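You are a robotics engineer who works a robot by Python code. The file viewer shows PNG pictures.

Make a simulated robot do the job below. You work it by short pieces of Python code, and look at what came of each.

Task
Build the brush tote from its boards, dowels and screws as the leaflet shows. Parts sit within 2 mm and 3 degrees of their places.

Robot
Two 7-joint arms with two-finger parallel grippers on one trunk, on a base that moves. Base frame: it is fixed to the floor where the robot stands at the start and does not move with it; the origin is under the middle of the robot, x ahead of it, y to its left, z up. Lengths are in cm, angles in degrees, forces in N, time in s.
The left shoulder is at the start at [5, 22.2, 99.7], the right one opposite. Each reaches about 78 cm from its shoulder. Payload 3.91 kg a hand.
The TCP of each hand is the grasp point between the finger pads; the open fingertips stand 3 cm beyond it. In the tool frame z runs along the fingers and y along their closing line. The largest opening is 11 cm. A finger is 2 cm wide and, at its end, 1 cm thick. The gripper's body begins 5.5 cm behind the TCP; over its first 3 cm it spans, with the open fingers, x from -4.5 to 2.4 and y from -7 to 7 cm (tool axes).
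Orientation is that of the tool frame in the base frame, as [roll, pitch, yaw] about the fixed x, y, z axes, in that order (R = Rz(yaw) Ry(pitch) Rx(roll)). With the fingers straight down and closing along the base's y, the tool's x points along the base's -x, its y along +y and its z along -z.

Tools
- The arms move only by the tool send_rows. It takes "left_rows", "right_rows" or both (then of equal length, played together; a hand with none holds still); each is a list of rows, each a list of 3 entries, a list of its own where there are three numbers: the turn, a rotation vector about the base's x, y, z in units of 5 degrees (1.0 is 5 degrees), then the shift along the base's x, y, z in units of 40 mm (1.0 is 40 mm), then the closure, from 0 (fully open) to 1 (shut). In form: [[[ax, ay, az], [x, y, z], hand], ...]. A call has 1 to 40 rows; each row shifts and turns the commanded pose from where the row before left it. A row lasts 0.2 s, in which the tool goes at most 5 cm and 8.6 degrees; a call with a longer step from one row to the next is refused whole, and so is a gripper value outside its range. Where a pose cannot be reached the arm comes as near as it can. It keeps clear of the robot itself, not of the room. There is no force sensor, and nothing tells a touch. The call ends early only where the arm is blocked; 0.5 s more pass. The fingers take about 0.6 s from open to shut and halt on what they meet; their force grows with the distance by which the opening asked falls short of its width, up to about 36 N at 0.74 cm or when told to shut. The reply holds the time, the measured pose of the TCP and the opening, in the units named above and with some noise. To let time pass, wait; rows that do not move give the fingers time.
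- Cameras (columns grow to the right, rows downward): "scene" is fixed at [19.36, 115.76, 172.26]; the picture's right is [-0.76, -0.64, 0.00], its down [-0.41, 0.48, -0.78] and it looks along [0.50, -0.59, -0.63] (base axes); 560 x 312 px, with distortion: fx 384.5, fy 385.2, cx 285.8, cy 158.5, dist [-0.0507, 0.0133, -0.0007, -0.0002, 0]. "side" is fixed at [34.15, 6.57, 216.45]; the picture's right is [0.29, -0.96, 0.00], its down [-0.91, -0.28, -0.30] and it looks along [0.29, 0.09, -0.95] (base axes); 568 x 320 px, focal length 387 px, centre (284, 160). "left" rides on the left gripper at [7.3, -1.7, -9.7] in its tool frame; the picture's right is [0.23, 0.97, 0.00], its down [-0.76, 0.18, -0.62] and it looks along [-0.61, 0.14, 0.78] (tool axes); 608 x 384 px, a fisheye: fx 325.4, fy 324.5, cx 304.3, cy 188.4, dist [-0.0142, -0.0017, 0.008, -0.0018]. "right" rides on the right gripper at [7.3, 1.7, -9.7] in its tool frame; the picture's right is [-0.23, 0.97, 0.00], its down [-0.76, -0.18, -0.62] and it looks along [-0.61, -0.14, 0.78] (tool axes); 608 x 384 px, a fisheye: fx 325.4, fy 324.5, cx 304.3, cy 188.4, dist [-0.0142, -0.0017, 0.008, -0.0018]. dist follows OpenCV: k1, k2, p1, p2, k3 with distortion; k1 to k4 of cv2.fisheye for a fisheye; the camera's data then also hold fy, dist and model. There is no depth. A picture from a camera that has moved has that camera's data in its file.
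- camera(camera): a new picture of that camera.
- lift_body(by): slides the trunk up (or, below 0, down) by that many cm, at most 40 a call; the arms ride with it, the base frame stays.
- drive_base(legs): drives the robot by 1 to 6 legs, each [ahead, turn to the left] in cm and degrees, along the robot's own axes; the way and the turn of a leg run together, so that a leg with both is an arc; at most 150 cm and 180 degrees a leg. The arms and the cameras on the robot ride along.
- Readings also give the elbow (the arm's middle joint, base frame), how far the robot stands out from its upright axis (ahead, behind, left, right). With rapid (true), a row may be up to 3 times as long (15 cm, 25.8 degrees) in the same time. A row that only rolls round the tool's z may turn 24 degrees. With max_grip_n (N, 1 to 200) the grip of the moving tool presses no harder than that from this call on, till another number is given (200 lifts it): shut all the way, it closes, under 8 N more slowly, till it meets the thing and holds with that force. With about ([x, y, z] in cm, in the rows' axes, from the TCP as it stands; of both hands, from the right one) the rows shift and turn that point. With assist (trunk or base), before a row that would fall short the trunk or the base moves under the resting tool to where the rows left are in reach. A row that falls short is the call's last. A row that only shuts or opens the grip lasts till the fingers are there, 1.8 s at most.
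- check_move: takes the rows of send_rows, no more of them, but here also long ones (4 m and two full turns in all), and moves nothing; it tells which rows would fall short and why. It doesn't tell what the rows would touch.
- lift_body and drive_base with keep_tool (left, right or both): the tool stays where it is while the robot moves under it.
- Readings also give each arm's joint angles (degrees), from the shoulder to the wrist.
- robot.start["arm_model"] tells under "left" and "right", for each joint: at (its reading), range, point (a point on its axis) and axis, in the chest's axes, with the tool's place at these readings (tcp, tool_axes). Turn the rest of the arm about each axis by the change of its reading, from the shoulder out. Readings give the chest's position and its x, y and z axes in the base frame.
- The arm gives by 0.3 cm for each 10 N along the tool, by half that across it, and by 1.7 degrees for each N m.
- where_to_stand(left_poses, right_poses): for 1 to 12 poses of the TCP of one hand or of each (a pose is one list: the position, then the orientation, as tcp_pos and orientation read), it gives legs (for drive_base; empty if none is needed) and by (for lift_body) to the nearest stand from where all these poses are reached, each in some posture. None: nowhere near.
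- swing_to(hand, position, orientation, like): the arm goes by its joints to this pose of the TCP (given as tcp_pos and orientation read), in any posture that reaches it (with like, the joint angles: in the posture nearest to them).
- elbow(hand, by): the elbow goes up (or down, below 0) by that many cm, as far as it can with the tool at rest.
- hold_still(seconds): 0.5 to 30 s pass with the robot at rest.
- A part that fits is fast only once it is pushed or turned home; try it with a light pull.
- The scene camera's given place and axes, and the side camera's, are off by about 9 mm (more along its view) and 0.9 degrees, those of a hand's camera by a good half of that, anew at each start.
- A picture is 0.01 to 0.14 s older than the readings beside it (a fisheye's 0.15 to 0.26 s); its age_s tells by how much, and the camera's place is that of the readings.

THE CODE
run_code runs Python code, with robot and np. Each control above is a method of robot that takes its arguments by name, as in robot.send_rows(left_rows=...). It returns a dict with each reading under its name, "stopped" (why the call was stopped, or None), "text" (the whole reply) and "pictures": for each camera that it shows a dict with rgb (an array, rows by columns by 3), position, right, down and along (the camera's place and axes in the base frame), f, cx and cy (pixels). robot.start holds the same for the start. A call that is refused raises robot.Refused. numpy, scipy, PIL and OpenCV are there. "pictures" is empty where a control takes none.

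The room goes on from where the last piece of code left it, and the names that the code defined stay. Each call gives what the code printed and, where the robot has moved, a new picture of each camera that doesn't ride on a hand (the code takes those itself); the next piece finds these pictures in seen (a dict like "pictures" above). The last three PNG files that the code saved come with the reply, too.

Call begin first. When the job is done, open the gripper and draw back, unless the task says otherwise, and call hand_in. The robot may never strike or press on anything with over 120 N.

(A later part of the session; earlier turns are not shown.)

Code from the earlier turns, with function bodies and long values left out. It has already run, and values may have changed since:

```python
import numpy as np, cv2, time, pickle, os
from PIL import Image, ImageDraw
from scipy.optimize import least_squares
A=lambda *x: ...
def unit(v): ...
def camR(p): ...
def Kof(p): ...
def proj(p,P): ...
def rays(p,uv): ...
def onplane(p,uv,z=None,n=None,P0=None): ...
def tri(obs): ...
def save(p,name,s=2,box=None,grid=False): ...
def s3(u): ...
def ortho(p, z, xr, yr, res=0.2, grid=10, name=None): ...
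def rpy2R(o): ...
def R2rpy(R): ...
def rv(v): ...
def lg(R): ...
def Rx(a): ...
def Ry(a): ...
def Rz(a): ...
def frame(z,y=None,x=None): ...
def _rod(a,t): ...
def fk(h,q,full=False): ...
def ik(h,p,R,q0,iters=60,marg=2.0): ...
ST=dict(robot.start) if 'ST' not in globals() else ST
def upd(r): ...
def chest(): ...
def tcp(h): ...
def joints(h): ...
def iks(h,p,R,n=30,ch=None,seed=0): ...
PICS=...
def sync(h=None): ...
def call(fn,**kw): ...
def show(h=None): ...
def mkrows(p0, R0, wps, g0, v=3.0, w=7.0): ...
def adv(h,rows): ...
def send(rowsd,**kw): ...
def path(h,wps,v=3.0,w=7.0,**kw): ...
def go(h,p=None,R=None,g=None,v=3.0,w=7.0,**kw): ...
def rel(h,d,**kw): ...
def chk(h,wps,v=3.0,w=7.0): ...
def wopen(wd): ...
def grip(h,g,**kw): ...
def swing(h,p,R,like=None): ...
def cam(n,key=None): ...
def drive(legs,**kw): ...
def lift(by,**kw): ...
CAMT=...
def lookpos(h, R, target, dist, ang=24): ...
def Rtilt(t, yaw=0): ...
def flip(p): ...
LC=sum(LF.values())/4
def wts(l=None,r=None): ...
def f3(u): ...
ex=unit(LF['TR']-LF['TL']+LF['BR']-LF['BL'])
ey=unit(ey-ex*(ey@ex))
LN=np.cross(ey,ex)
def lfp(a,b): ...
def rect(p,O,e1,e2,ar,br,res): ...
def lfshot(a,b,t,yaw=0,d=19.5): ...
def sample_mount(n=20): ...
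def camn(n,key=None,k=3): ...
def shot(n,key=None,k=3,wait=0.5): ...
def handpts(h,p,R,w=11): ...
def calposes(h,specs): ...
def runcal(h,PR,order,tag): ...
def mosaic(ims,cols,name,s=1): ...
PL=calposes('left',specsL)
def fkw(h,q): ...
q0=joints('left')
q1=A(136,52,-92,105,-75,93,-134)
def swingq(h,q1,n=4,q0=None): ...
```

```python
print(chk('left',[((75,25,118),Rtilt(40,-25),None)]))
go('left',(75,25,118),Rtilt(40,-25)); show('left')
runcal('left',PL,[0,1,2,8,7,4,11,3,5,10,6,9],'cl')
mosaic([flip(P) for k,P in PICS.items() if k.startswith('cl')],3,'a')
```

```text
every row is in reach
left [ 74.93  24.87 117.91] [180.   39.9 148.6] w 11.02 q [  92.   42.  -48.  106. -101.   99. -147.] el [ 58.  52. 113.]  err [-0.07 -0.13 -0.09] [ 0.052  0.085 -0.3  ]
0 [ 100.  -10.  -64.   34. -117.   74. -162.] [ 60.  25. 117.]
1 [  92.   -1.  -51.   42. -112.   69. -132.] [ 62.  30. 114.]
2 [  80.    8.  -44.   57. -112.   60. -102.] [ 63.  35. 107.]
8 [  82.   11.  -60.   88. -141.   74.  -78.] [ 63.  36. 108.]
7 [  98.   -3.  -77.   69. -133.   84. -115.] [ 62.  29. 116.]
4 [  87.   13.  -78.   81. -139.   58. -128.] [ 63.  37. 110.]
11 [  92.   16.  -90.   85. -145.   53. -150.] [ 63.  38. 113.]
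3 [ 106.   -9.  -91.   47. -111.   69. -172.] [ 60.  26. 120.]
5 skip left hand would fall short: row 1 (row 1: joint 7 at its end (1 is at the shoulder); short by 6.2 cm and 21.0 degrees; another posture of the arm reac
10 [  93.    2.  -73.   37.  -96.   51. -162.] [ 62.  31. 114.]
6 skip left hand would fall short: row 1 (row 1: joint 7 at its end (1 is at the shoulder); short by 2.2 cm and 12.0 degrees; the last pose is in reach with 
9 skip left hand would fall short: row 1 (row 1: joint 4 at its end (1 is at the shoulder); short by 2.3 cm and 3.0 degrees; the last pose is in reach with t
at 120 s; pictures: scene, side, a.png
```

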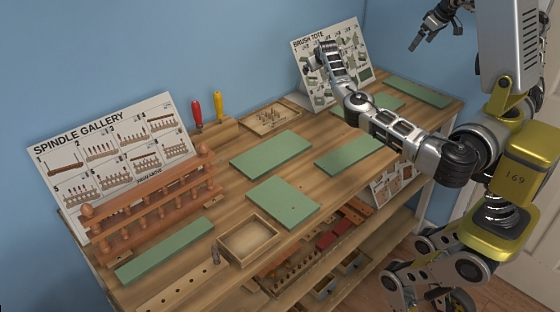

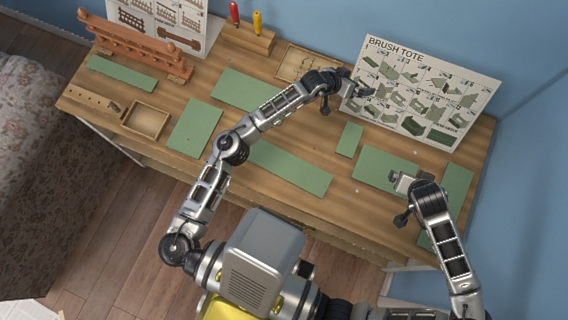

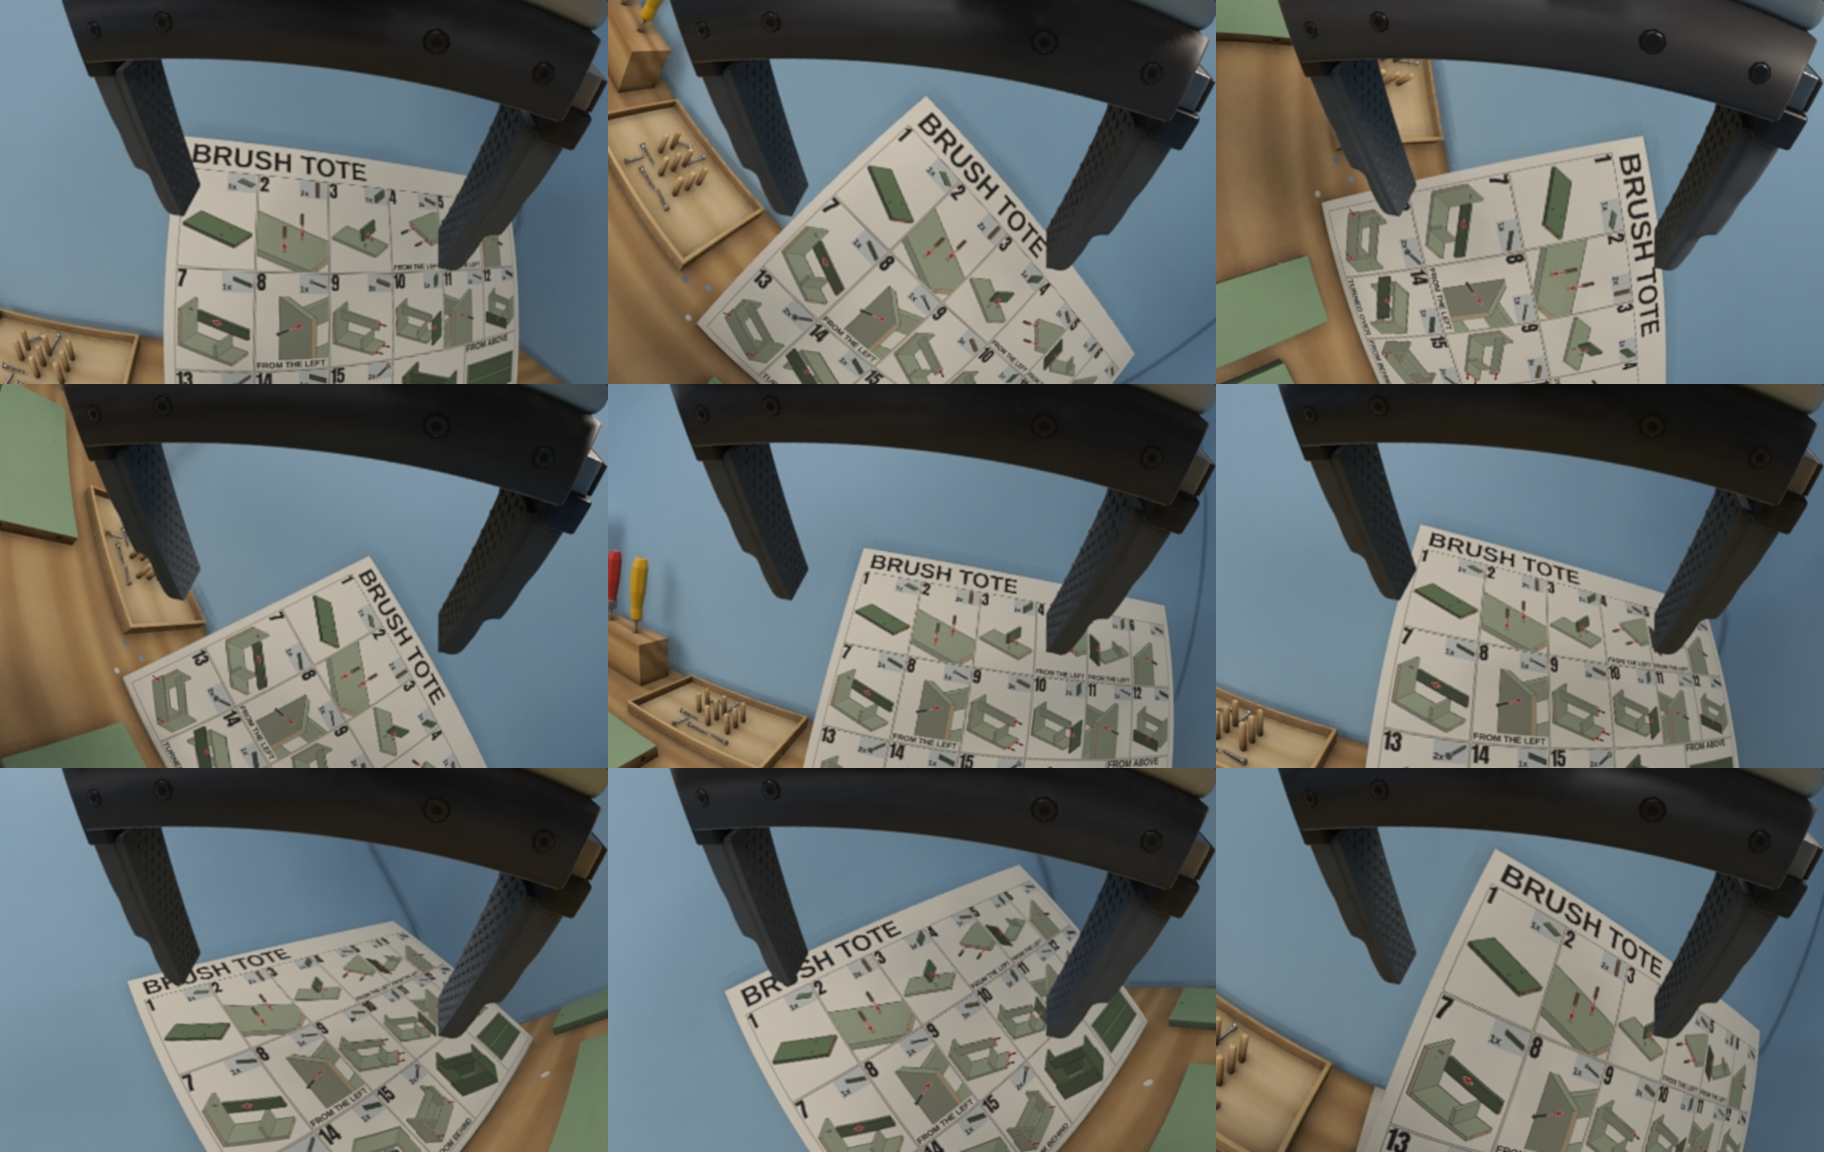

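```python
go('left',(78,22,116),Rtilt(40,-15))
HE={'left':np.zeros(6),'right':np.zeros(6)}
def corr(P,he=None):
    if P.get('corr') and he is None: return P
    n=P['name']; he=HE[n] if he is None else he
    R0=P.get('R0',camR(P)); p0=P.get('p0',A(P['position'])); R=R0@rv(he[3:]); Q=dict(P)
    Q.update(R0=R0,p0=p0,position=p0+R0@he[:3],right=R[:,0],down=R[:,1],along=R[:,2],corr=True); return Q
MASK={}
m=np.zeros((384,608),np.uint8)
cv2.fillPoly(m,[np.array([(0,0),(608,0),(608,10),(565,60),(535,125),(490,195),(455,225),(440,240),(425,240),(412,205),(445,122),(300,142),(160,168),(198,240),(199,291),(168,292),(130,262),(72,188),(50,160),(45,95),(10,10)])],255); MASK['right']=(m[::-1,::-1]==0)
m=np.zeros((384,608),np.uint8)
cv2.fillPoly(m,[np.array([(55,0),(608,0),(608,110),(585,155),(550,165),(505,240),(465,272),(433,274),(433,232),(490,108),(330,76),(168,65),(205,185),(190,220),(163,218),(125,170),(98,85),(80,80)])],255); MASK['left']=(m[::-1,::-1]==0)
keys=[k for k in PICS if k[:2] in('cl','cr','lf')]
RES=0.05
def rectm(P,O,e1,e2,ar,br,res):
    a=np.arange(ar[0],ar[1],res); b=np.arange(br[0],br[1],res); Aa,Bb=np.meshgrid(a,b)
    uv=proj(P,O+Aa.reshape(-1,1)*e1+Bb.reshape(-1,1)*e2).astype(np.float32).reshape(Aa.shape+(2,))
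    g=cv2.cvtColor(P.get('rgbf',P['rgb'].astype(np.float32)),cv2.COLOR_RGB2GRAY)
    mk=MASK[P['name']].astype(np.uint8)*255 if P['name'] in MASK else np.full(g.shape,255,np.uint8)
    mk[:2]=0;mk[-2:]=0;mk[:,:2]=0;mk[:,-2:]=0
    return cv2.remap(g,uv[...,0],uv[...,1],cv2.INTER_CUBIC),cv2.remap(mk,uv[...,0],uv[...,1],cv2.INTER_NEAREST)
sift=cv2.SIFT_create(1500); F={}
for k in keys:
    g,mk=rectm(PICS[k],LC,ex,ey,(-23,23),(-17,17),RES); g8=np.clip(g,0,255).astype(np.uint8)
    kp,ds=sift.detectAndCompute(g8,cv2.erode(mk,np.ones((15,15)))); ab=np.array([p.pt for p in kp])*RES+[-23,-17]
    F[k]=(ab,ds,proj(PICS[k],LC+ab[:,:1]*ex+ab[:,1:]*ey))
bf=cv2.BFMatcher(); M=[]
for i,k1 in enumerate(keys):
    for k2 in keys[i+1:]:
        ms=[a for a,b in bf.knnMatch(F[k1][1],F[k2][1],2) if a.distance<0.7*b.distance and np.linalg.norm(F[k1][0][a.queryIdx]-F[k2][0][a.trainIdx])<3]
        if len(ms)<12: continue
        i1=[a.queryIdx for a in ms]; i2=[a.trainIdx for a in ms]
        H,inl=cv2.findHomography(F[k1][0][i1],F[k2][0][i2],cv2.RANSAC,0.08); inl=inl.ravel()>0
        if inl.sum()>=10: M.append((k1,k2,F[k1][2][i1][inl][:40],F[k2][2][i2][inl][:40]))
print(len(M))
def unpack(x):
    Rp=rv([x[12],x[13],x[14]*0]); n=unit(LN+ex*x[12]/57.3+ey*x[13]/57.3); return {'left':x[:6],'right':x[6:12]},n,LC+LN*x[14]
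def res(x):
    he,n,O=unpack(x); Q={k:corr(PICS[k],he[PICS[k]['name']]) for k in keys}
    return np.concatenate([((onplane(Q[a],u,n=n,P0=O)-onplane(Q[b],v,n=n,P0=O))@np.array([ex,ey]).T).ravel() for a,b,u,v in M])
s=least_squares(res,np.zeros(15),loss='soft_l1',f_scale=0.05); print(s.x, np.sqrt(np.mean(res(np.zeros(15))**2)), np.sqrt(np.mean(s.fun**2)))
```

```text
410
[ 0.219 -1.198  0.877 -1.195  0.308 -0.126  0.56   0.089  0.184  0.023 -0.049 -0.38  -0.097 -0.194  2.229] 1.1303966066795201 0.09851415729840583
at 123 s; pictures: scene, side
```

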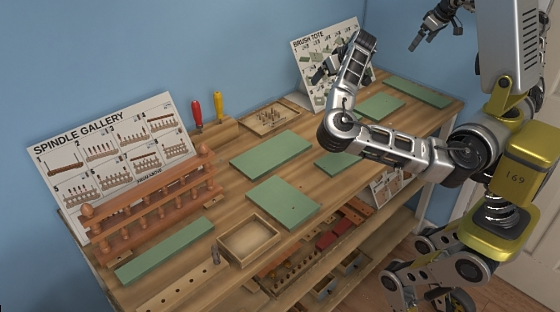

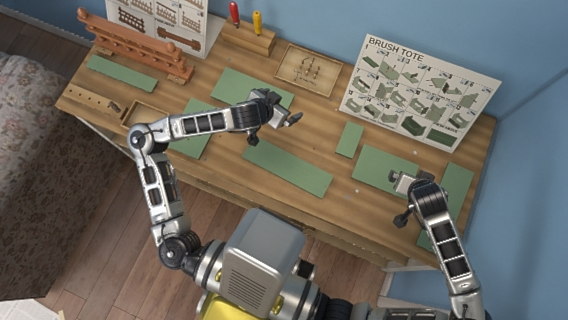

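```python
he,n,O=unpack(s.x); HE=dict(he)
e1=unit(ex-n*(ex@n)); e2=np.cross(n,e1)*np.sign(np.cross(n,e1)@ey)
Q={k:corr(PICS[k]) for k in keys}
def setpose(P,d):
    R=camR(P)@rv(d[3:]); q=dict(P); q.update(position=P['position']+camR(P)@d[:3],right=R[:,0],down=R[:,1],along=R[:,2]); return q
AR,BR_=(-23,24),(-17,17)
def build_mosaic(Q,ks):
    acc=0;w=0
    for k in ks:
        g,mk=rectm(Q[k],O,e1,e2,AR,BR_,RES); mk=cv2.erode(mk,np.ones((9,9)))/255.
        gb=cv2.GaussianBlur(g*mk,(0,0),25)/(cv2.GaussianBlur(mk,(0,0),25)+1e-6)
        ww=cv2.GaussianBlur(mk,(0,0),6)*mk/np.linalg.norm(Q[k]['position']-O)**2
        acc=acc+ww*g/(gb+1); w=w+ww
    return (acc/(w+1e-12)).astype(np.float32)
def match(P,mos,pts,r=16,sr=8):
    g,mk=rectm(P,O,e1,e2,AR,BR_,RES); out=[]
    for j,(x,y) in enumerate(pts):
        x=int(x);y=int(y)
        if x-r-sr<0 or y-r-sr<0 or x+r+sr>=g.shape[1] or y+r+sr>=g.shape[0]: continue
        if mk[y-r-sr:y+r+sr+1,x-r-sr:x+r+sr+1].min()==0: continue
        c=cv2.matchTemplate(g[y-r-sr:y+r+sr+1,x-r-sr:x+r+sr+1],mos[y-r:y+r+1,x-r:x+r+1],cv2.TM_CCOEFF_NORMED)
        _,mx,_,(u,v)=cv2.minMaxLoc(c)
        if mx<0.85 or u in(0,2*sr) or v in(0,2*sr): continue
        du=0.5*(c[v,u-1]-c[v,u+1])/(c[v,u-1]-2*c[v,u]+c[v,u+1]); dv=0.5*(c[v-1,u]-c[v+1,u])/(c[v-1,u]-2*c[v,u]+c[v+1,u])
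        a=(x+u+du-sr)*RES+AR[0]; b=(y+v+dv-sr)*RES+BR_[0]
        out.append((j,*proj(P,O+a*e1+b*e2)[0]))
    return np.array(out)
mos=build_mosaic(Q,keys)
for it in range(3):
    mm=np.zeros(mos.shape,np.uint8); mm[int((-13.5+17)/RES):int((13.5+17)/RES),int((-19+23)/RES):int((20.5+23)/RES)]=255
    pts=cv2.goodFeaturesToTrack(cv2.GaussianBlur(mos,(0,0),2),350,0.02,20,mask=mm,blockSize=15).reshape(-1,2).round()
    W=O+(pts[:,:1]*RES+AR[0])*e1+(pts[:,1:]*RES+BR_[0])*e2; OB={}
    for k in keys:
        ob=match(Q[k],mos,pts); OB[k]=ob; j=ob[:,0].astype(int)
        r=least_squares(lambda d:(proj(setpose(Q[k],d),W[j])-ob[:,1:]).ravel(),np.zeros(6),loss='soft_l1',f_scale=0.2)
        Q[k]=setpose(Q[k],r.x)
        if it==2:
            c=corr(PICS[k]); print(k,len(ob),round(np.sqrt(np.mean(r.fun**2)),2),Q[k]['position']-c['position'],lg(camR(Q[k])@camR(c).T))
    if it<2: mos=build_mosaic(Q,keys)
save(np.clip(mos*190,0,255).astype(np.uint8),'a',1.5)
```

```text
lf0 161 0.09 [-0.158  0.123 -0.068] [ 0.05   0.093 -0.177]
lf_-13.5_-7.5 74 0.05 [-0.079  0.014 -0.099] [ 0.02  -0.241 -0.023]
lf_-1_-7.5 72 0.05 [ 0.029 -0.041 -0.048] [ 0.025 -0.178 -0.006]
lf_12_-7.5 32 0.06 [ 0.036  0.085 -0.021] [-0.012 -0.043 -0.091]
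lf_12_3 51 0.06 [ 0.045  0.059 -0.098] [-0.105 -0.166 -0.115]
lf_-1.5_3 72 0.07 [ 0.066  0.019 -0.073] [-0.019 -0.176 -0.105]
lf_-14_3 81 0.06 [-0.037  0.046 -0.102] [ 0.013 -0.169 -0.077]
lf_-14_12 54 0.08 [-0.008  0.058  0.094] [-0.067 -0.22  -0.063]
lf_-1.5_12 35 0.08 [ 0.037 -0.011 -0.018] [0.012 0.035 0.017]
lf_12_12 32 0.07 [ 0.074  0.028 -0.042] [-0.076 -0.24  -0.093]
cr0 124 0.06 [-0.022  0.085 -0.014] [-0.043 -0.15  -0.089]
cr1 101 0.08 [-0.016  0.083  0.046] [-0.099 -0.2   -0.151]
cr2 91 0.12 [ 0.048  0.045 -0.064] [-0.104 -0.094 -0.221]
cr7 116 0.09 [-0.095  0.194 -0.122] [-0.107 -0.251 -0.137]
cr6 128 0.11 [-0.027  0.046 -0.036] [-0.226 -0.178  0.022]
cr12 122 0.09 [ 0.021 -0.021 -0.075] [-0.06  -0.105  0.03 ]
cr3 124 0.07 [ 0.041  0.046 -0.064] [-0.021 -0.042 -0.047]
cr5 121 0.08 [-0.106  0.059 -0.063] [-0.018 -0.242 -0.045]
cr8 154 0.09 [-0.008  0.051  0.048] [-0.076 -0.158 -0.082]
cr9 107 0.07 [-0.053  0.039 -0.073] [ 0.032 -0.008 -0.032]
cr11 85 0.07 [-0.013  0.027 -0.058] [-0.166 -0.079 -0.181]
cr10 154 0.1 [-0.     0.092 -0.15 ] [-0.124 -0.15  -0.064]
cl0 145 0.11 [0.108 0.008 0.304] [ 0.2    0.576 -0.113]
cl1 123 0.08 [0.145 0.31  0.075] [-0.148  0.333 -0.301]
cl2 103 0.09 [ 0.187  0.253 -0.005] [-0.262  0.125 -0.541]
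cl8 94 0.1 [0.04  0.383 0.275] [-0.254  0.368 -0.651]
cl7 158 0.1 [0.021 0.108 0.338] [ 0.101  0.513 -0.041]
cl4 152 0.11 [-0.003  0.06   0.343] [ 0.188  0.443 -0.095]
cl11 142 0.16 [-0.084 -0.076  0.225] [0.293 0.335 0.303]
cl3 141 0.13 [-0.029 -0.071  0.2  ] [0.108 0.337 0.172]
cl10 115 0.1 [0.037 0.025 0.093] [ 0.077  0.375 -0.245]
at 123 s; pictures: a.png
```

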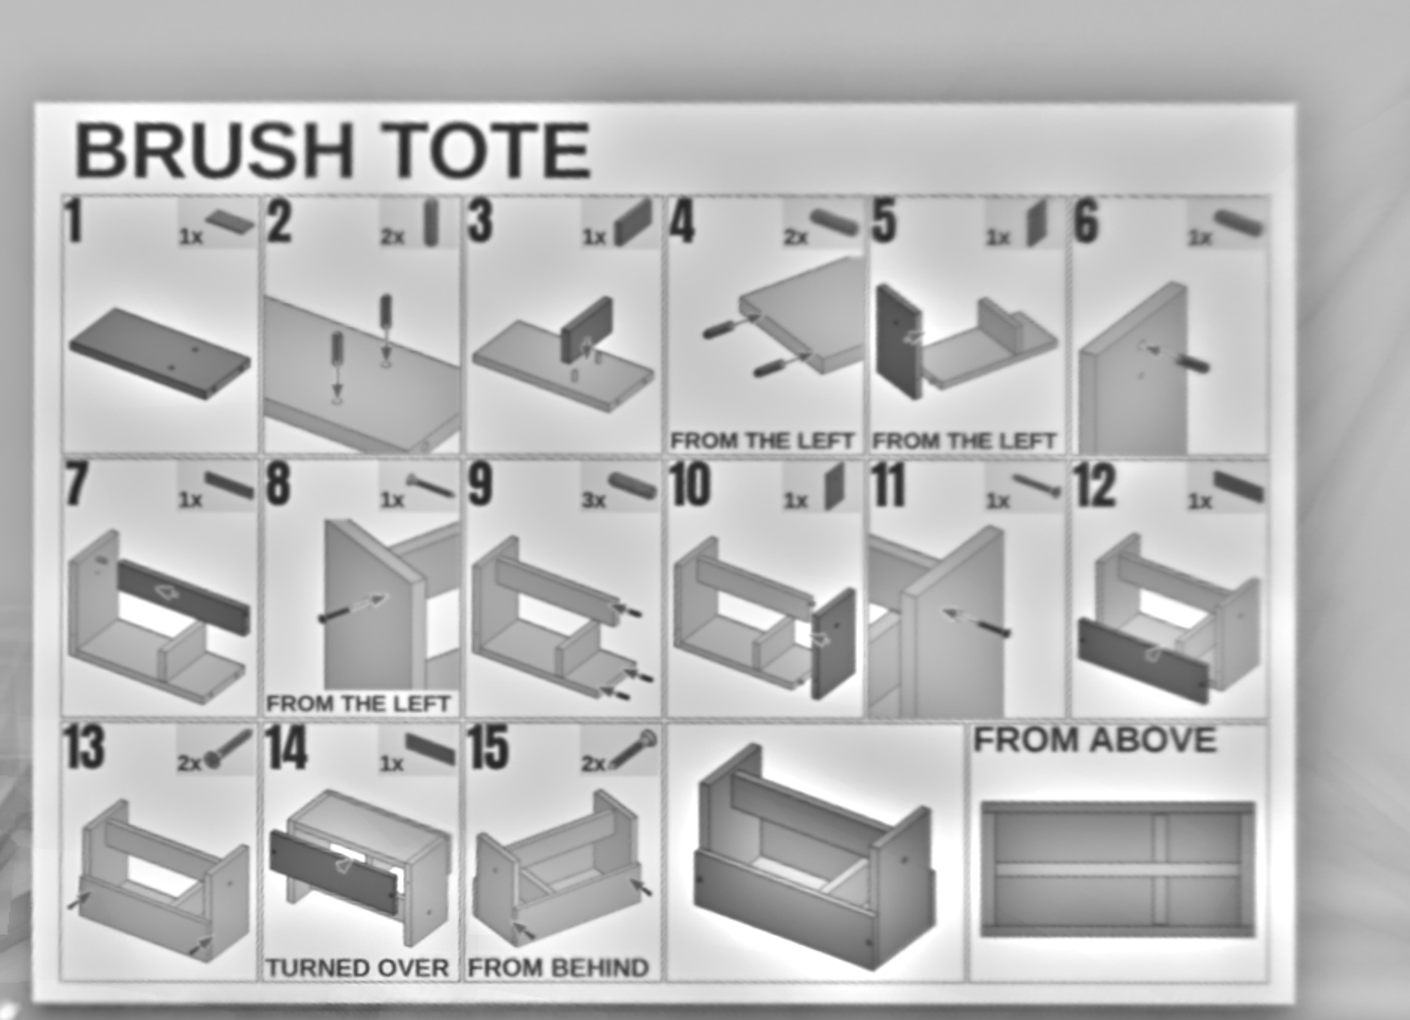

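```python
from scipy.sparse import lil_matrix
AB=np.c_[(W-O)@e1,(W-O)@e2]; nk=len(keys); npt=len(AB)
def ba_res(x):
    ab=AB+x[6*nk:].reshape(-1,2); Wx=O+ab[:,:1]*e1+ab[:,1:]*e2
    return np.concatenate([(proj(setpose(Q[k],x[6*i:6*i+6]),Wx[OB[k][:,0].astype(int)])-OB[k][:,1:]).ravel() for i,k in enumerate(keys)]+[x[6*nk:]*0.05])
nres=sum(2*len(OB[k]) for k in keys)+2*npt; Sp=lil_matrix((nres,6*nk+2*npt)); r0=0
for i,k in enumerate(keys):
    for j in OB[k][:,0].astype(int):
        Sp[r0:r0+2,6*i:6*i+6]=1; Sp[r0:r0+2,6*nk+2*j:6*nk+2*j+2]=1; r0+=2
for j in range(2*npt): Sp[r0+j,6*nk+j]=1
from scipy.optimize._numdiff import approx_derivative, group_columns
def gn(f,x,Sp,it=5,sc=0.2):
    grp=group_columns(Sp)
    for i in range(it):
        r=f(x); J=approx_derivative(f,x,method='2-point',abs_step=1e-5,sparsity=(Sp,grp)); w=1/np.sqrt(1+(r/sc)**2)
        JW=J.multiply(w[:,None]).tocsr(); H=(J.T@JW).toarray(); x=x-np.linalg.solve(H+1e-7*np.eye(len(x)),JW.T@r)
    return x,f(x)
x,r=gn(ba_res,np.zeros(6*nk+2*npt),Sp.tocsr()); print(np.sqrt(np.mean(r**2)))
QB={k:setpose(Q[k],x[6*i:6*i+6]) for i,k in enumerate(keys)}
def hefit(ks,src,verbose=True):
    def f(y):
        Rw=rv(y[6:9]); out=[]
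        for k in ks:
            if src=='cam': p0,R0=A(PICS[k]['position']),camR(PICS[k])
            else:
                p,Rt=PICS[k]['tcp']; c=CAMT[PICS[k]['name']]; p0=p+Rt@c['pos']; R0=Rt@camR(c)
            pb=O+y[9:12]+(1+y[12]/100)*Rw@(QB[k]['position']-O); Rb=Rw@camR(QB[k])
            out.append(np.r_[p0+R0@y[:3]-pb,lg(R0@rv(y[3:6])@Rb.T)*0.5])
        return np.concatenate(out)
    s=least_squares(f,np.zeros(13)); rr=s.fun.reshape(-1,6)*[1,1,1,2,2,2]
    cov=np.linalg.inv(s.jac.T@s.jac)*np.mean(s.fun**2)
    print(src,s.x,'\n sd',np.sqrt(np.diag(cov)),'\n rms',np.sqrt((rr**2).mean(0)))
    if verbose:
        for k,v in zip(ks,rr): print('  ',k,v)
    return s.x
kr=[k for k in keys if PICS[k]['name']=='right']; kl=[k for k in keys if PICS[k]['name']=='left']
hefit(kr,'cam'); hefit(kr,'tcp',0); hefit(kl,'cam'); hefit(kl,'tcp',0)
```

```text
0.07356223085831395
cam [ 0.552  0.116  0.088 -0.049 -0.143 -0.353  0.018  0.2   -0.134 -0.093 -0.029  0.043  0.002] 
 sd [0.022 0.026 0.04  0.037 0.039 0.045 0.042 0.035 0.039 0.038 0.024 0.028 0.092] 
 rms [0.061 0.045 0.052 0.078 0.082 0.061]
   lf0 [ 0.173 -0.028  0.018 -0.165 -0.213  0.046]
   lf_-13.5_-7.5 [ 0.051  0.01   0.017 -0.047  0.019 -0.027]
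   lf_-1_-7.5 [-0.057  0.078  0.004 -0.05   0.045 -0.007]
   lf_12_-7.5 [-0.061 -0.056  0.002 -0.02  -0.035  0.143]
   lf_12_3 [-0.062 -0.028  0.065  0.095  0.034  0.094]
   lf_-1.5_3 [-0.073  0.019  0.028  0.023  0.019  0.037]
   lf_-14_3 [ 0.015 -0.032  0.031 -0.013 -0.072  0.05 ]
   lf_-14_12 [-0.002 -0.042 -0.148  0.087 -0.002  0.024]
   lf_-1.5_12 [-0.03   0.035 -0.008  0.002 -0.141 -0.078]
   lf_12_12 [-0.073 -0.023 -0.011  0.09   0.055  0.087]
   cr0 [ 0.029 -0.022  0.004 -0.054  0.065 -0.   ]
   cr1 [-0.021  0.026 -0.12  -0.074  0.04   0.003]
   cr2 [-0.062  0.078  0.019 -0.049  0.05   0.071]
   cr7 [ 0.09  -0.11   0.048  0.091  0.123  0.073]
   cr6 [ 0.029  0.03  -0.033  0.162 -0.019 -0.081]
   cr12 [-0.028  0.068 -0.004  0.043 -0.13  -0.015]
   cr3 [-0.031  0.022  0.058 -0.037 -0.09  -0.019]
   cr5 [ 0.093 -0.011  0.004  0.02   0.112 -0.045]
   cr8 [-0.005 -0.029 -0.07   0.033  0.058 -0.002]
   cr9 [ 0.041 -0.022  0.04  -0.118 -0.036 -0.029]
   cr11 [ 0.002  0.032  0.003  0.113 -0.071  0.092]
   cr10 [-0.019  0.005  0.054 -0.024  0.    -0.052]
tcp [ 0.607  0.168  0.117 -0.052 -0.093 -0.529 -0.016  0.113 -0.081 -0.019  0.056 -0.01  -0.212] 
 sd [0.023 0.027 0.043 0.039 0.042 0.048 0.045 0.037 0.041 0.04  0.025 0.03  0.098] 
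 rms [0.05  0.057 0.063 0.064 0.07  0.094]
cam [ 0.195 -0.996  1.14  -0.675  0.285  0.039  0.176  0.004 -0.121  0.091  0.002 -0.074 -0.594] 
 sd [0.024 0.054 0.136 0.044 0.058 0.091 0.079 0.059 0.058 0.057 0.062 0.046 0.429] 
 rms [0.042 0.045 0.052 0.071 0.059 0.07 ]
   cl0 [-0.012  0.041 -0.076 -0.089 -0.107 -0.018]
   cl1 [-0.003 -0.083  0.067  0.017  0.05  -0.116]
   cl2 [-0.08   0.047  0.01  -0.036  0.02   0.045]
   cl8 [ 0.023 -0.026 -0.036  0.079  0.075  0.136]
   cl7 [ 0.025  0.028 -0.016 -0.118  0.094 -0.09 ]
   cl4 [ 0.004 -0.012 -0.057 -0.     0.006  0.012]
   cl11 [-0.049 -0.031  0.007 -0.032 -0.042 -0.03 ]
   cl3 [ 0.018 -0.027  0.007  0.116  0.019  0.005]
   cl10 [ 0.075  0.064  0.093  0.024 -0.012  0.005]
tcp [ 0.284 -0.692  0.455 -0.464  0.414  0.124  0.163  0.197 -0.018 -0.185  0.078 -0.033  0.869] 
 sd [0.022 0.049 0.122 0.04  0.052 0.081 0.07  0.053 0.052 0.051 0.055 0.042 0.385] 
 rms [0.041 0.034 0.056 0.036 0.064 0.049]
at 123 s; pictures: none, as the robot has not moved
```

```python
NOM={}
for h,ks in (('left',kl),('right',kr)):
    D=np.array([np.r_[PICS[k]['tcp'][1].T@(PICS[k]['position']-PICS[k]['tcp'][0]),lg(PICS[k]['tcp'][1].T@camR(PICS[k]))] for k in ks]); print(h,D.mean(0),D.std(0)); NOM[h]=D.mean(0)
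for h in NOM: print(rv(NOM[h][3:]).T)
# symmetric nominal mount
mir=np.diag([1,-1,1.]); Rl=rv(NOM['left'][3:]); Rr=rv(NOM['right'][3:]); Rl2=mir@Rl@np.diag([-1,1,1.])
print(lg(Rl2@Rr.T))
Rn=rv(lg(Rl2@Rr.T)*9/31)@Rr; pn=(NOM['right'][:3]*22+mir@NOM['left'][:3]*9)/31; print(pn,Rn.T)
NOMM={'right':(pn,Rn),'left':(mir@pn,mir@Rn@np.diag([-1,1,1.]))}
def fused(P):
    pm,Rm=NOMM[P['name']]; R0=P.get('R0',camR(P)); p0=P.get('p0',A(P['position']))
    Ra=R0@Rm.T; pb,Rb=P['tcp']; R=rv(lg(Ra@Rb.T)/2)@Rb
    return (p0-R@pm+pb)/2,R
def hefit2(ks,off=False):
    def f(y):
        Rw=rv(y[12:15]); out=[]
        for k in ks:
            h=PICS[k]['name']; p,Rt=fused(PICS[k]); yy=y[:6] if h=='left' else y[6:12]
            p0=p+Rt@(NOMM[h][0]+yy[:3]); R0=Rt@rv(yy[3:])@NOMM[h][1]
            pb=O+y[15:18]+(1+y[18]/100)*Rw@(QB[k]['position']-O); Rb=Rw@camR(QB[k])
            if off and h=='left': p0=p0+y[19:22]
            out.append(np.r_[p0-pb,lg(R0@Rb.T)*0.7])
        return np.concatenate(out)
    s=least_squares(f,np.zeros(22 if off else 19)); rr=s.fun.reshape(-1,6)*[1,1,1,1/.7,1/.7,1/.7]
    cov=np.linalg.inv(s.jac.T@s.jac)*np.mean(s.fun**2)
    print(s.x,'\n sd',np.sqrt(np.diag(cov)),'\n rms',np.sqrt((rr[:22]**2).mean(0)),np.sqrt((rr[22:]**2).mean(0)))
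    return s.x,rr
y,rr=hefit2(kr+kl); print(rr[22:]); y2,rr2=hefit2(kr+kl,True)
```

```text
left [  7.248  -1.667  -9.709 -32.454 -25.761  73.789] [0.1   0.064 0.084 0.114 0.066 0.075]
right [  7.21    1.687  -9.844 -27.371 -34.532  98.751] [0.107 0.084 0.086 0.103 0.121 0.066]
[[ 0.227  0.974 -0.   ]
 [-0.762  0.178 -0.622]
 [-0.606  0.141  0.783]]
[[-0.227  0.974  0.   ]
 [-0.762 -0.178 -0.623]
 [-0.607 -0.142  0.782]]
[-0.03   0.035 -0.018]
[ 7.221  1.681 -9.805] [[-0.227  0.974  0.   ]
 [-0.762 -0.178 -0.623]
 [-0.606 -0.142  0.782]]
[ 0.214  0.181  1.247 -0.314 -0.528 -0.337 -0.253  0.536  0.042  0.282 -0.001 -0.219  0.026  0.161 -0.065 -0.052  0.034  0.    -0.07 ] 
 sd [0.019 0.017 0.035 0.023 0.023 0.032 0.017 0.015 0.03  0.02  0.02  0.028 0.024 0.019 0.02  0.024 0.017 0.018 0.071] 
 rms [0.037 0.04  0.031 0.064 0.055 0.059] [0.033 0.039 0.038 0.052 0.032 0.062]
[[-0.025  0.    -0.014 -0.036 -0.026  0.004]
 [-0.019 -0.057  0.052  0.014  0.029 -0.012]
 [-0.03   0.023 -0.001  0.017 -0.043  0.068]
 [ 0.01   0.018 -0.028  0.017  0.039  0.14 ]
 [ 0.027  0.01  -0.016 -0.071  0.043 -0.065]
 [ 0.043  0.013 -0.075 -0.012  0.032 -0.042]
 [-0.049  0.01   0.033  0.038  0.023 -0.027]
 [-0.02  -0.064 -0.041  0.12  -0.005  0.058]
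 [ 0.047  0.068  0.03   0.031 -0.027  0.001]]
[ 0.223  0.187  1.27  -0.318 -0.525 -0.325 -0.265  0.534  0.032  0.278 -0.001 -0.207  0.038  0.159 -0.07  -0.056  0.032  0.017 -0.09  -0.007 -0.005  0.045] 
 sd [0.027 0.021 0.067 0.023 0.023 0.033 0.02  0.017 0.034 0.02  0.02  0.03  0.026 0.019 0.021 0.031 0.018 0.023 0.075 0.06  0.042 0.042] 
 rms [0.036 0.039 0.031 0.064 0.055 0.059] [0.033 0.036 0.038 0.051 0.033 0.061]
at 123 s; pictures: none, as the robot has not moved
```

```python
MNT={h:(NOMM[h][0]+yy[:3],rv(yy[3:])@NOMM[h][1]) for h,yy in(('left',y[:6]),('right',y[6:12]))}
pickle.dump(dict(MNT=MNT,NOMM=NOMM,MASK=MASK),open('cal.pkl','wb')); print(MNT)
lib7=r'''
def setcam(P,p,R):
    pm,Rm=MNT[P['name']]; Rc=R@Rm; Q=dict(P)
    Q.update(position=p+R@pm,right=Rc[:,0],down=Rc[:,1],along=Rc[:,2],tool=(p,R),corr=True); return Q
def fix(P):
    if P['name'] not in MNT: return P
    Q=dict(P)
    if 'R0' not in Q: Q['R0']=camR(P); Q['p0']=A(P['position'])
    return setcam(Q,*fused(Q))
def shot(n,key=None,k=3,wait=0.5):
    if wait: call('hold_still',seconds=wait)
    P=fix(camn(n,None,k)); P['t']=ST['t']
    if key: PICS[key]=P
    return P
def toolcam(P): return setcam(P,np.zeros(3),np.eye(3))
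def view(P,name=None,s=3,c=None,r=60,lines=(),pts=(),flp=None,gain=1.0,grid=0,box=None):
    # crop round 3D point c (or pixel), draw 3D polylines and points; hand pictures are shown unflipped unless flp
    H,W=P['rgb'].shape[:2]
    if box is None:
        if c is None: box=(0,0,W,H)
        else:
            u=proj(P,c)[0] if len(c)==3 else A(c); rx,ry=(r,r) if np.isscalar(r) else r
            box=(int(u[0]-rx),int(u[1]-ry),int(u[0]-rx)+2*rx,int(u[1]-ry)+2*ry)
    rgb=np.clip(P.get('rgbf',P['rgb']).astype(np.float32)*gain,0,255).astype(np.uint8)
    im=Image.fromarray(rgb).crop(box); im=im.resize((int(im.width*s),int(im.height*s)),Image.BICUBIC); d=ImageDraw.Draw(im)
    T=lambda uv:(uv-A(box[:2])+.5)*s
    cols=[(255,0,0),(0,255,255),(255,255,0),(255,0,255),(0,0,255),(255,128,0)]
    for i,L in enumerate(lines):
        col=cols[0]
        if isinstance(L,tuple) and len(L)==2 and np.isscalar(L[1]): col=cols[L[1]%6]; L=L[0]
        L=np.array(L,float); Ls=np.concatenate([np.linspace(L[j],L[j+1],10 if len(L)<12 else 2) for j in range(len(L)-1)])
        d.line([tuple(u) for u in T(proj(P,Ls))],fill=col,width=1)
    for q in pts:
        u=T(proj(P,q)[0] if len(q)==3 else A(q)); d.line([u[0]-4,u[1],u[0]+4,u[1]],fill=(255,0,255)); d.line([u[0],u[1]-4,u[0],u[1]+4],fill=(255,0,255))
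    if grid:
        for x in range((box[0]//grid+1)*grid,box[2],grid):
            X=(x-box[0]+.5)*s; d.line([X,0,X,8],fill=(255,0,0)); d.text((X+2,8),str(x),fill=(255,255,0))
        for y in range((box[1]//grid+1)*grid,box[3],grid):
            Y=(y-box[1]+.5)*s; d.line([0,Y,8,Y],fill=(255,0,0)); d.text((10,Y-4),str(y),fill=(255,255,0))
    if flp: im=im.rotate(180)
    if name: im.save(name+'.png')
    return np.array(im)
def mosaic(ims,cols,name,s=1):
    h=max(i.shape[0] for i in ims); w=max(i.shape[1] for i in ims); rows=(len(ims)+cols-1)//cols; M=np.zeros((rows*h,cols*w,3),np.uint8)
    for i,im in enumerate(ims): M[i//cols*h:i//cols*h+im.shape[0],i%cols*w:i%cols*w+im.shape[1]]=im
    save(M,name,s)
def circ(c,n,r,N=24):
    n=unit(n); a=unit(np.cross(n,[1,0,0] if abs(n[0])<.9 else [0,1,0])); b=np.cross(n,a); t=np.linspace(0,2*np.pi,N+1)
    return A(c)+r*(np.cos(t)[:,None]*a+np.sin(t)[:,None]*b)
'''
open('lib7.py','w').write(lib7); exec(lib7)
for k in keys: PICS[k]=fix(PICS[k])
ims=[]
for k in('cr10','cl7'):
    P=toolcam(PICS[k]); L=[[(-1,s*5.5,-5.5),(-1,s*5.5,3),(1,s*5.5,3),(1,s*5.5,-5.5)] for s in(-1,1)]+[[(1,s*5.5,3),(1,s*6.5,3)] for s in(-1,1)]
    view(P,k,4,box=(60,50,560,330),lines=L,pts=[(0,0,0),(0,0,3)],gain=1.8,grid=20)
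```

```text
{'left': (array([ 7.435, -1.5  , -8.557]), array([[ 0.233, -0.755, -0.613],
       [ 0.972,  0.179,  0.15 ],
       [-0.003, -0.631,  0.776]])), 'right': (array([ 6.969,  2.217, -9.763]), array([[-0.223, -0.763, -0.607],
       [ 0.975, -0.172, -0.143],
       [ 0.005, -0.624,  0.782]]))}
at 123 s; pictures: cr10.png, cl7.png
```

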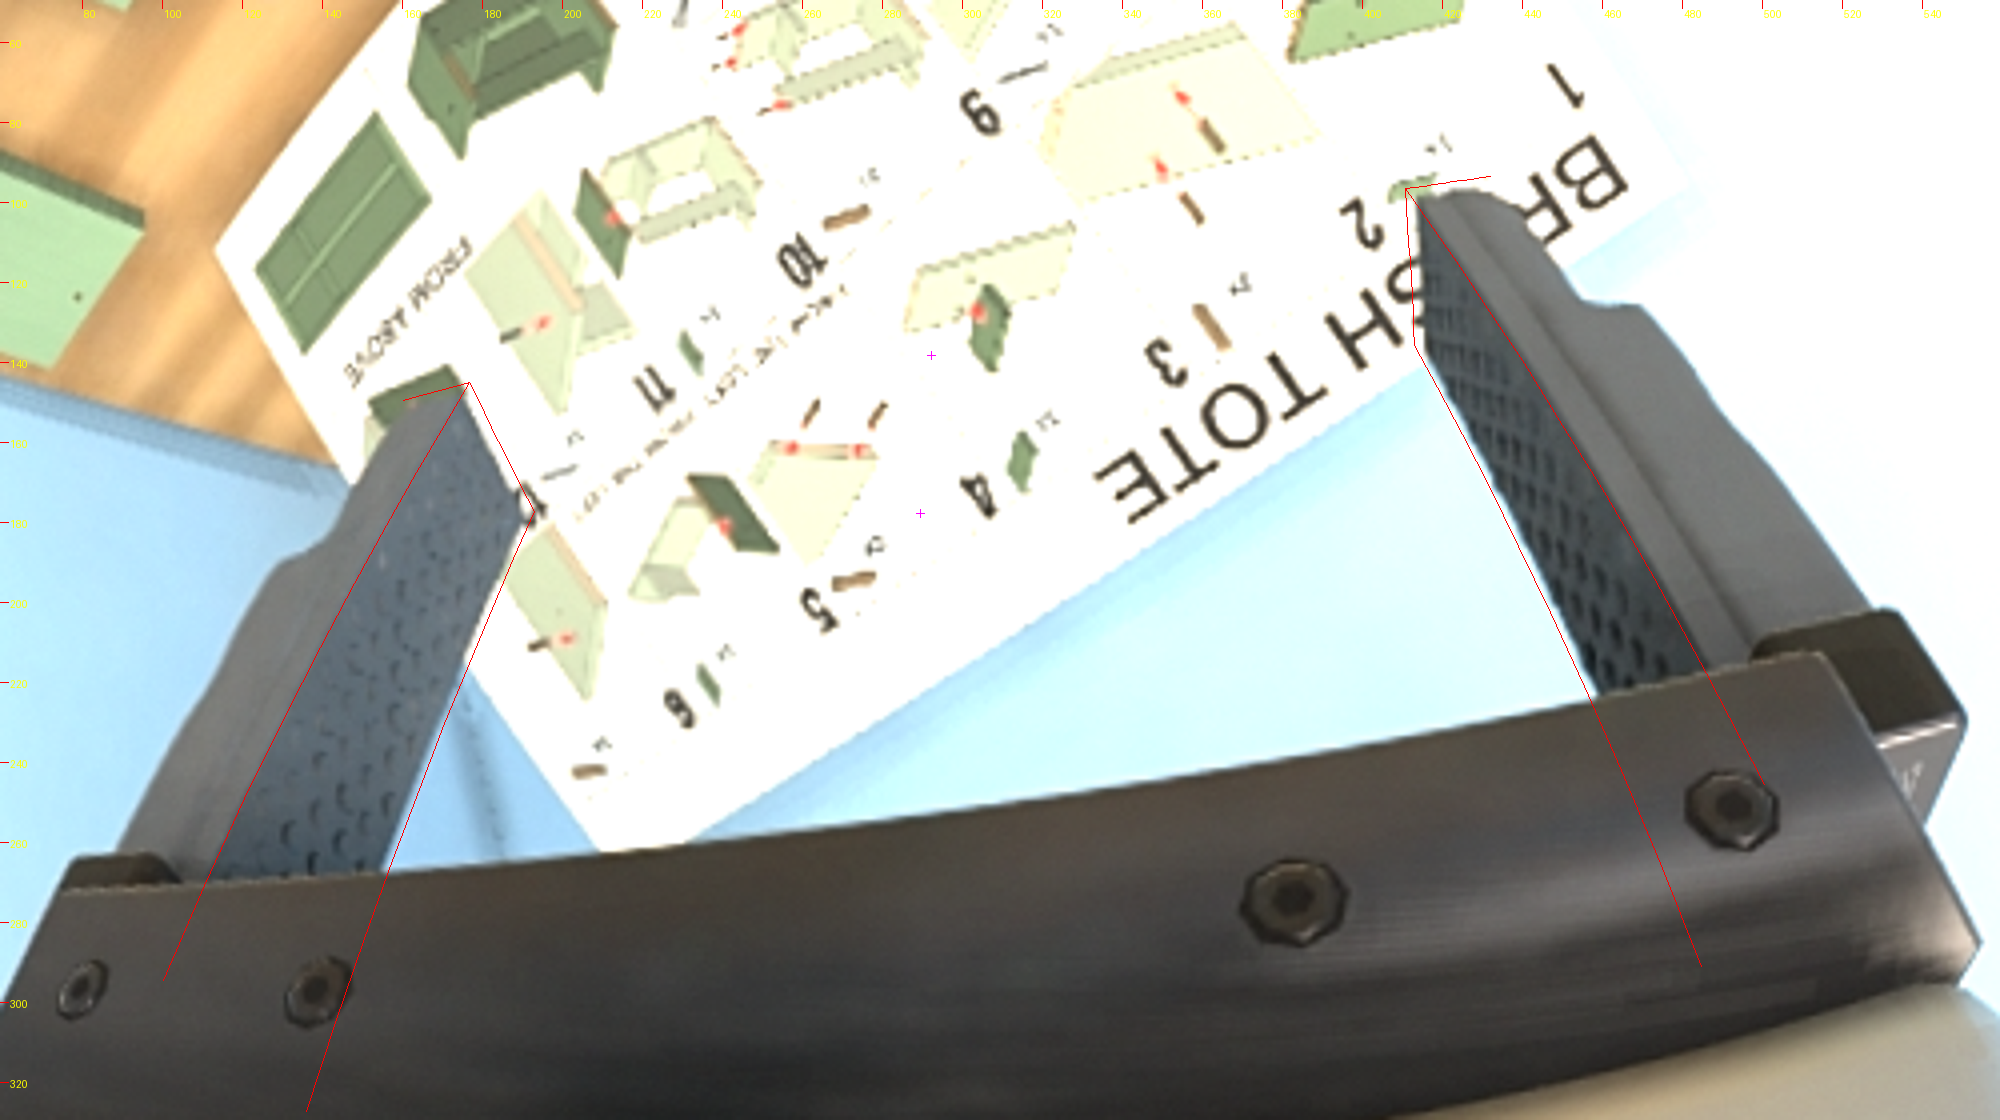

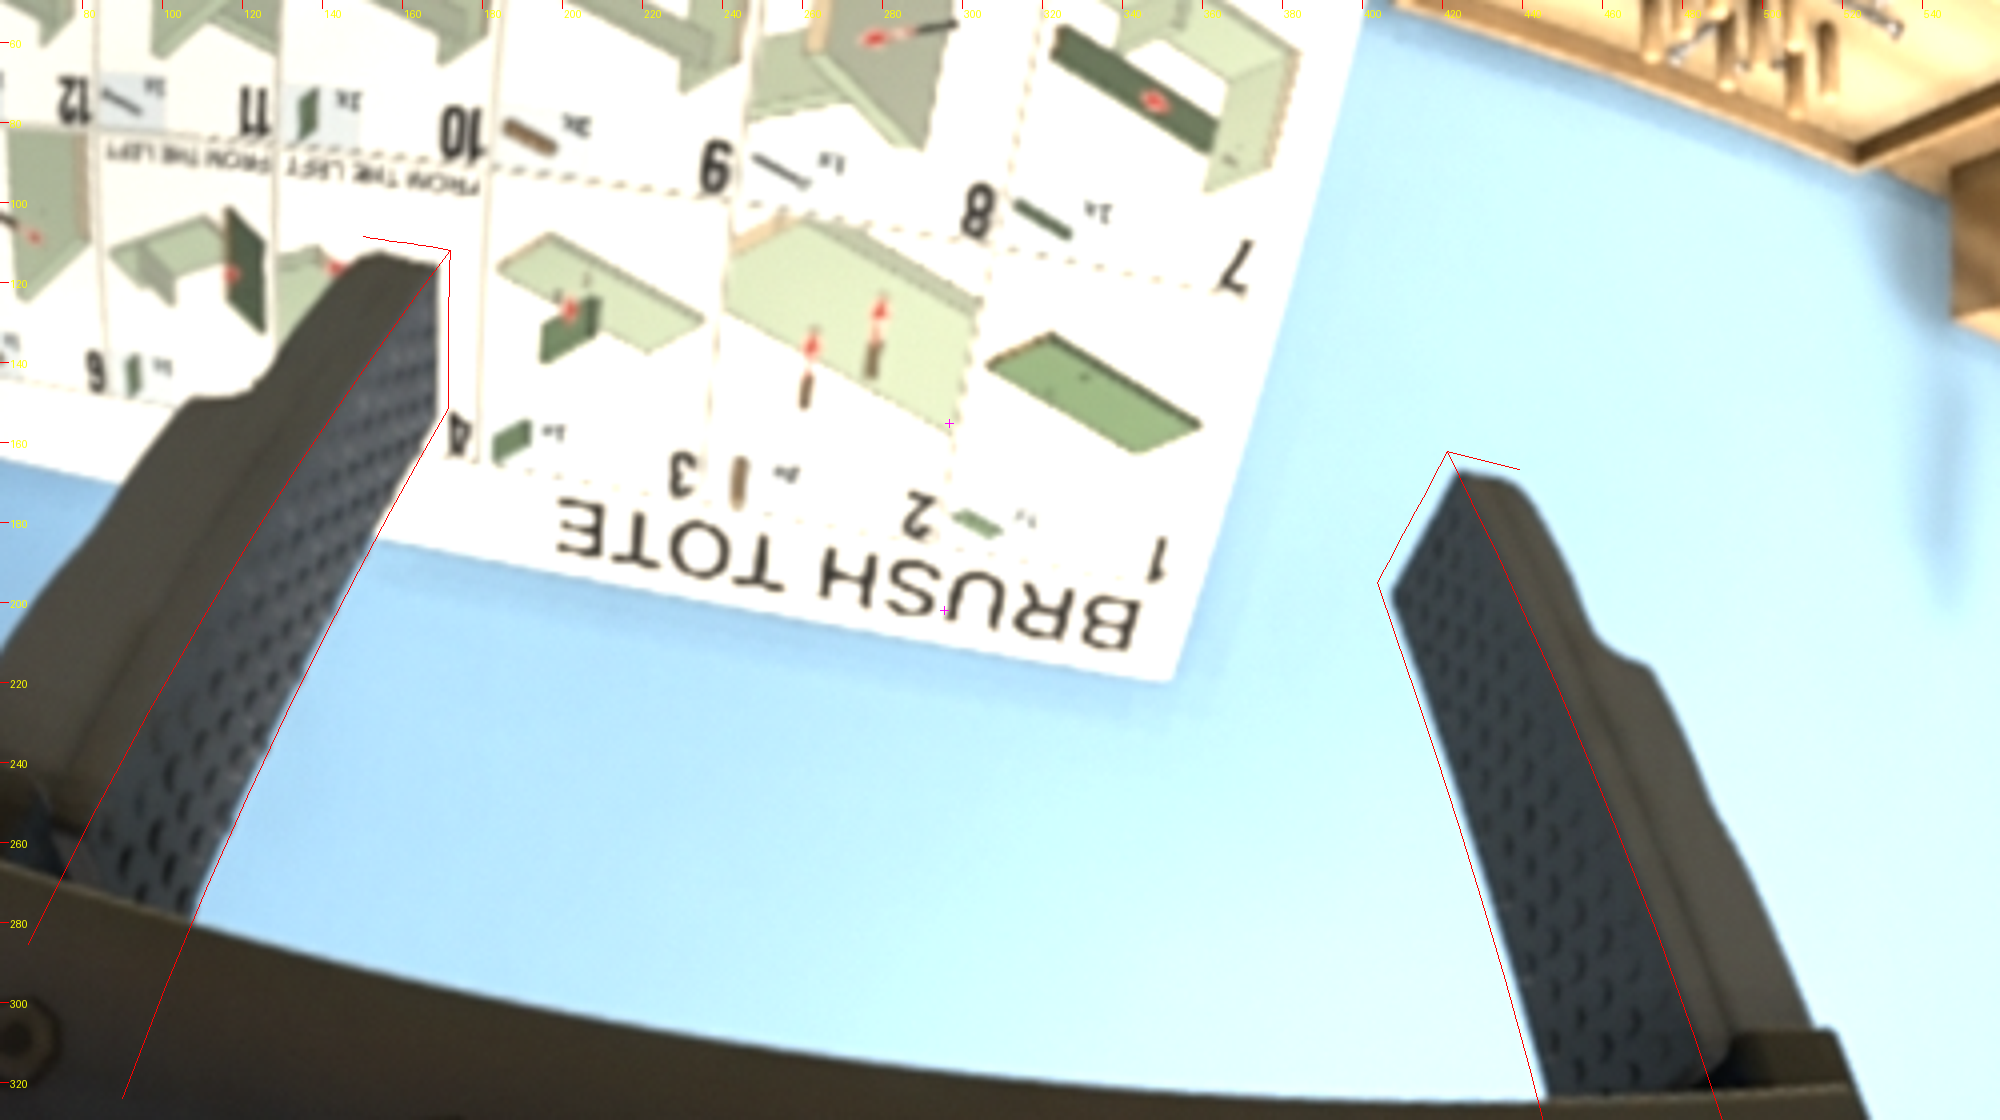

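```python
def look(h,target,d,t,yaw=0,roll=0,key=None,ang=22,via=None,k=3):
    R=Rtilt(t,yaw); vd=R@unit([-np.sin(np.radians(ang)),0,np.cos(np.radians(ang))]); R=rv(vd*roll)@R
    p=lookpos(h,R,target,d,ang); tx=chk(h,[(p,R,None)])
    if 'every row' not in tx: print('skip',key,p,tx[:200]); return None
    go(h,p,R); P=shot(h,key,k); print(key,p.round(1),'minz',handpts(h,p,R)[:,2].min().round(1),joints(h).round(0),A(ST[h+'_elbow']).round(0)); return P
P1=look('left',(108,20,89),24,25,-10,key='tray1')
P2=look('left',(108,20,89),23,40,-20,-30,key='tray2')
P3=look('left',(113,45,97),27,55,5,key='sd1')
for i,P in enumerate([P1,P2,P3]):
    if P: view(P,'l%d'%i,4,box=(110,0,510,280),flp=1,gain=1.2)
```

```text
skip tray1 [101.294  21.066  99.57 ] left hand would fall short: row 1 (row 1: joint 7 at its end (1 is at the shoulder); short by 4.1 cm and 2.0 degrees; no clear posture reaches the last pose from here; it does with the base 10.0 cm ah
skip tray2 [100.874  24.532  96.951] left hand would fall short: row 1 (row 1: joint 7 at its end (1 is at the shoulder); short by 0.4 cm and 0.0 degrees; another posture of the arm reaches the last pose; with assist the robot looks for 
sd1 [ 99.   44.1 103.5] minz 99.4 [  89.   48.  -82.   66. -119.   46. -149.] [ 56.  54. 112.]
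at 126 s; pictures: scene, side, l2.png
```

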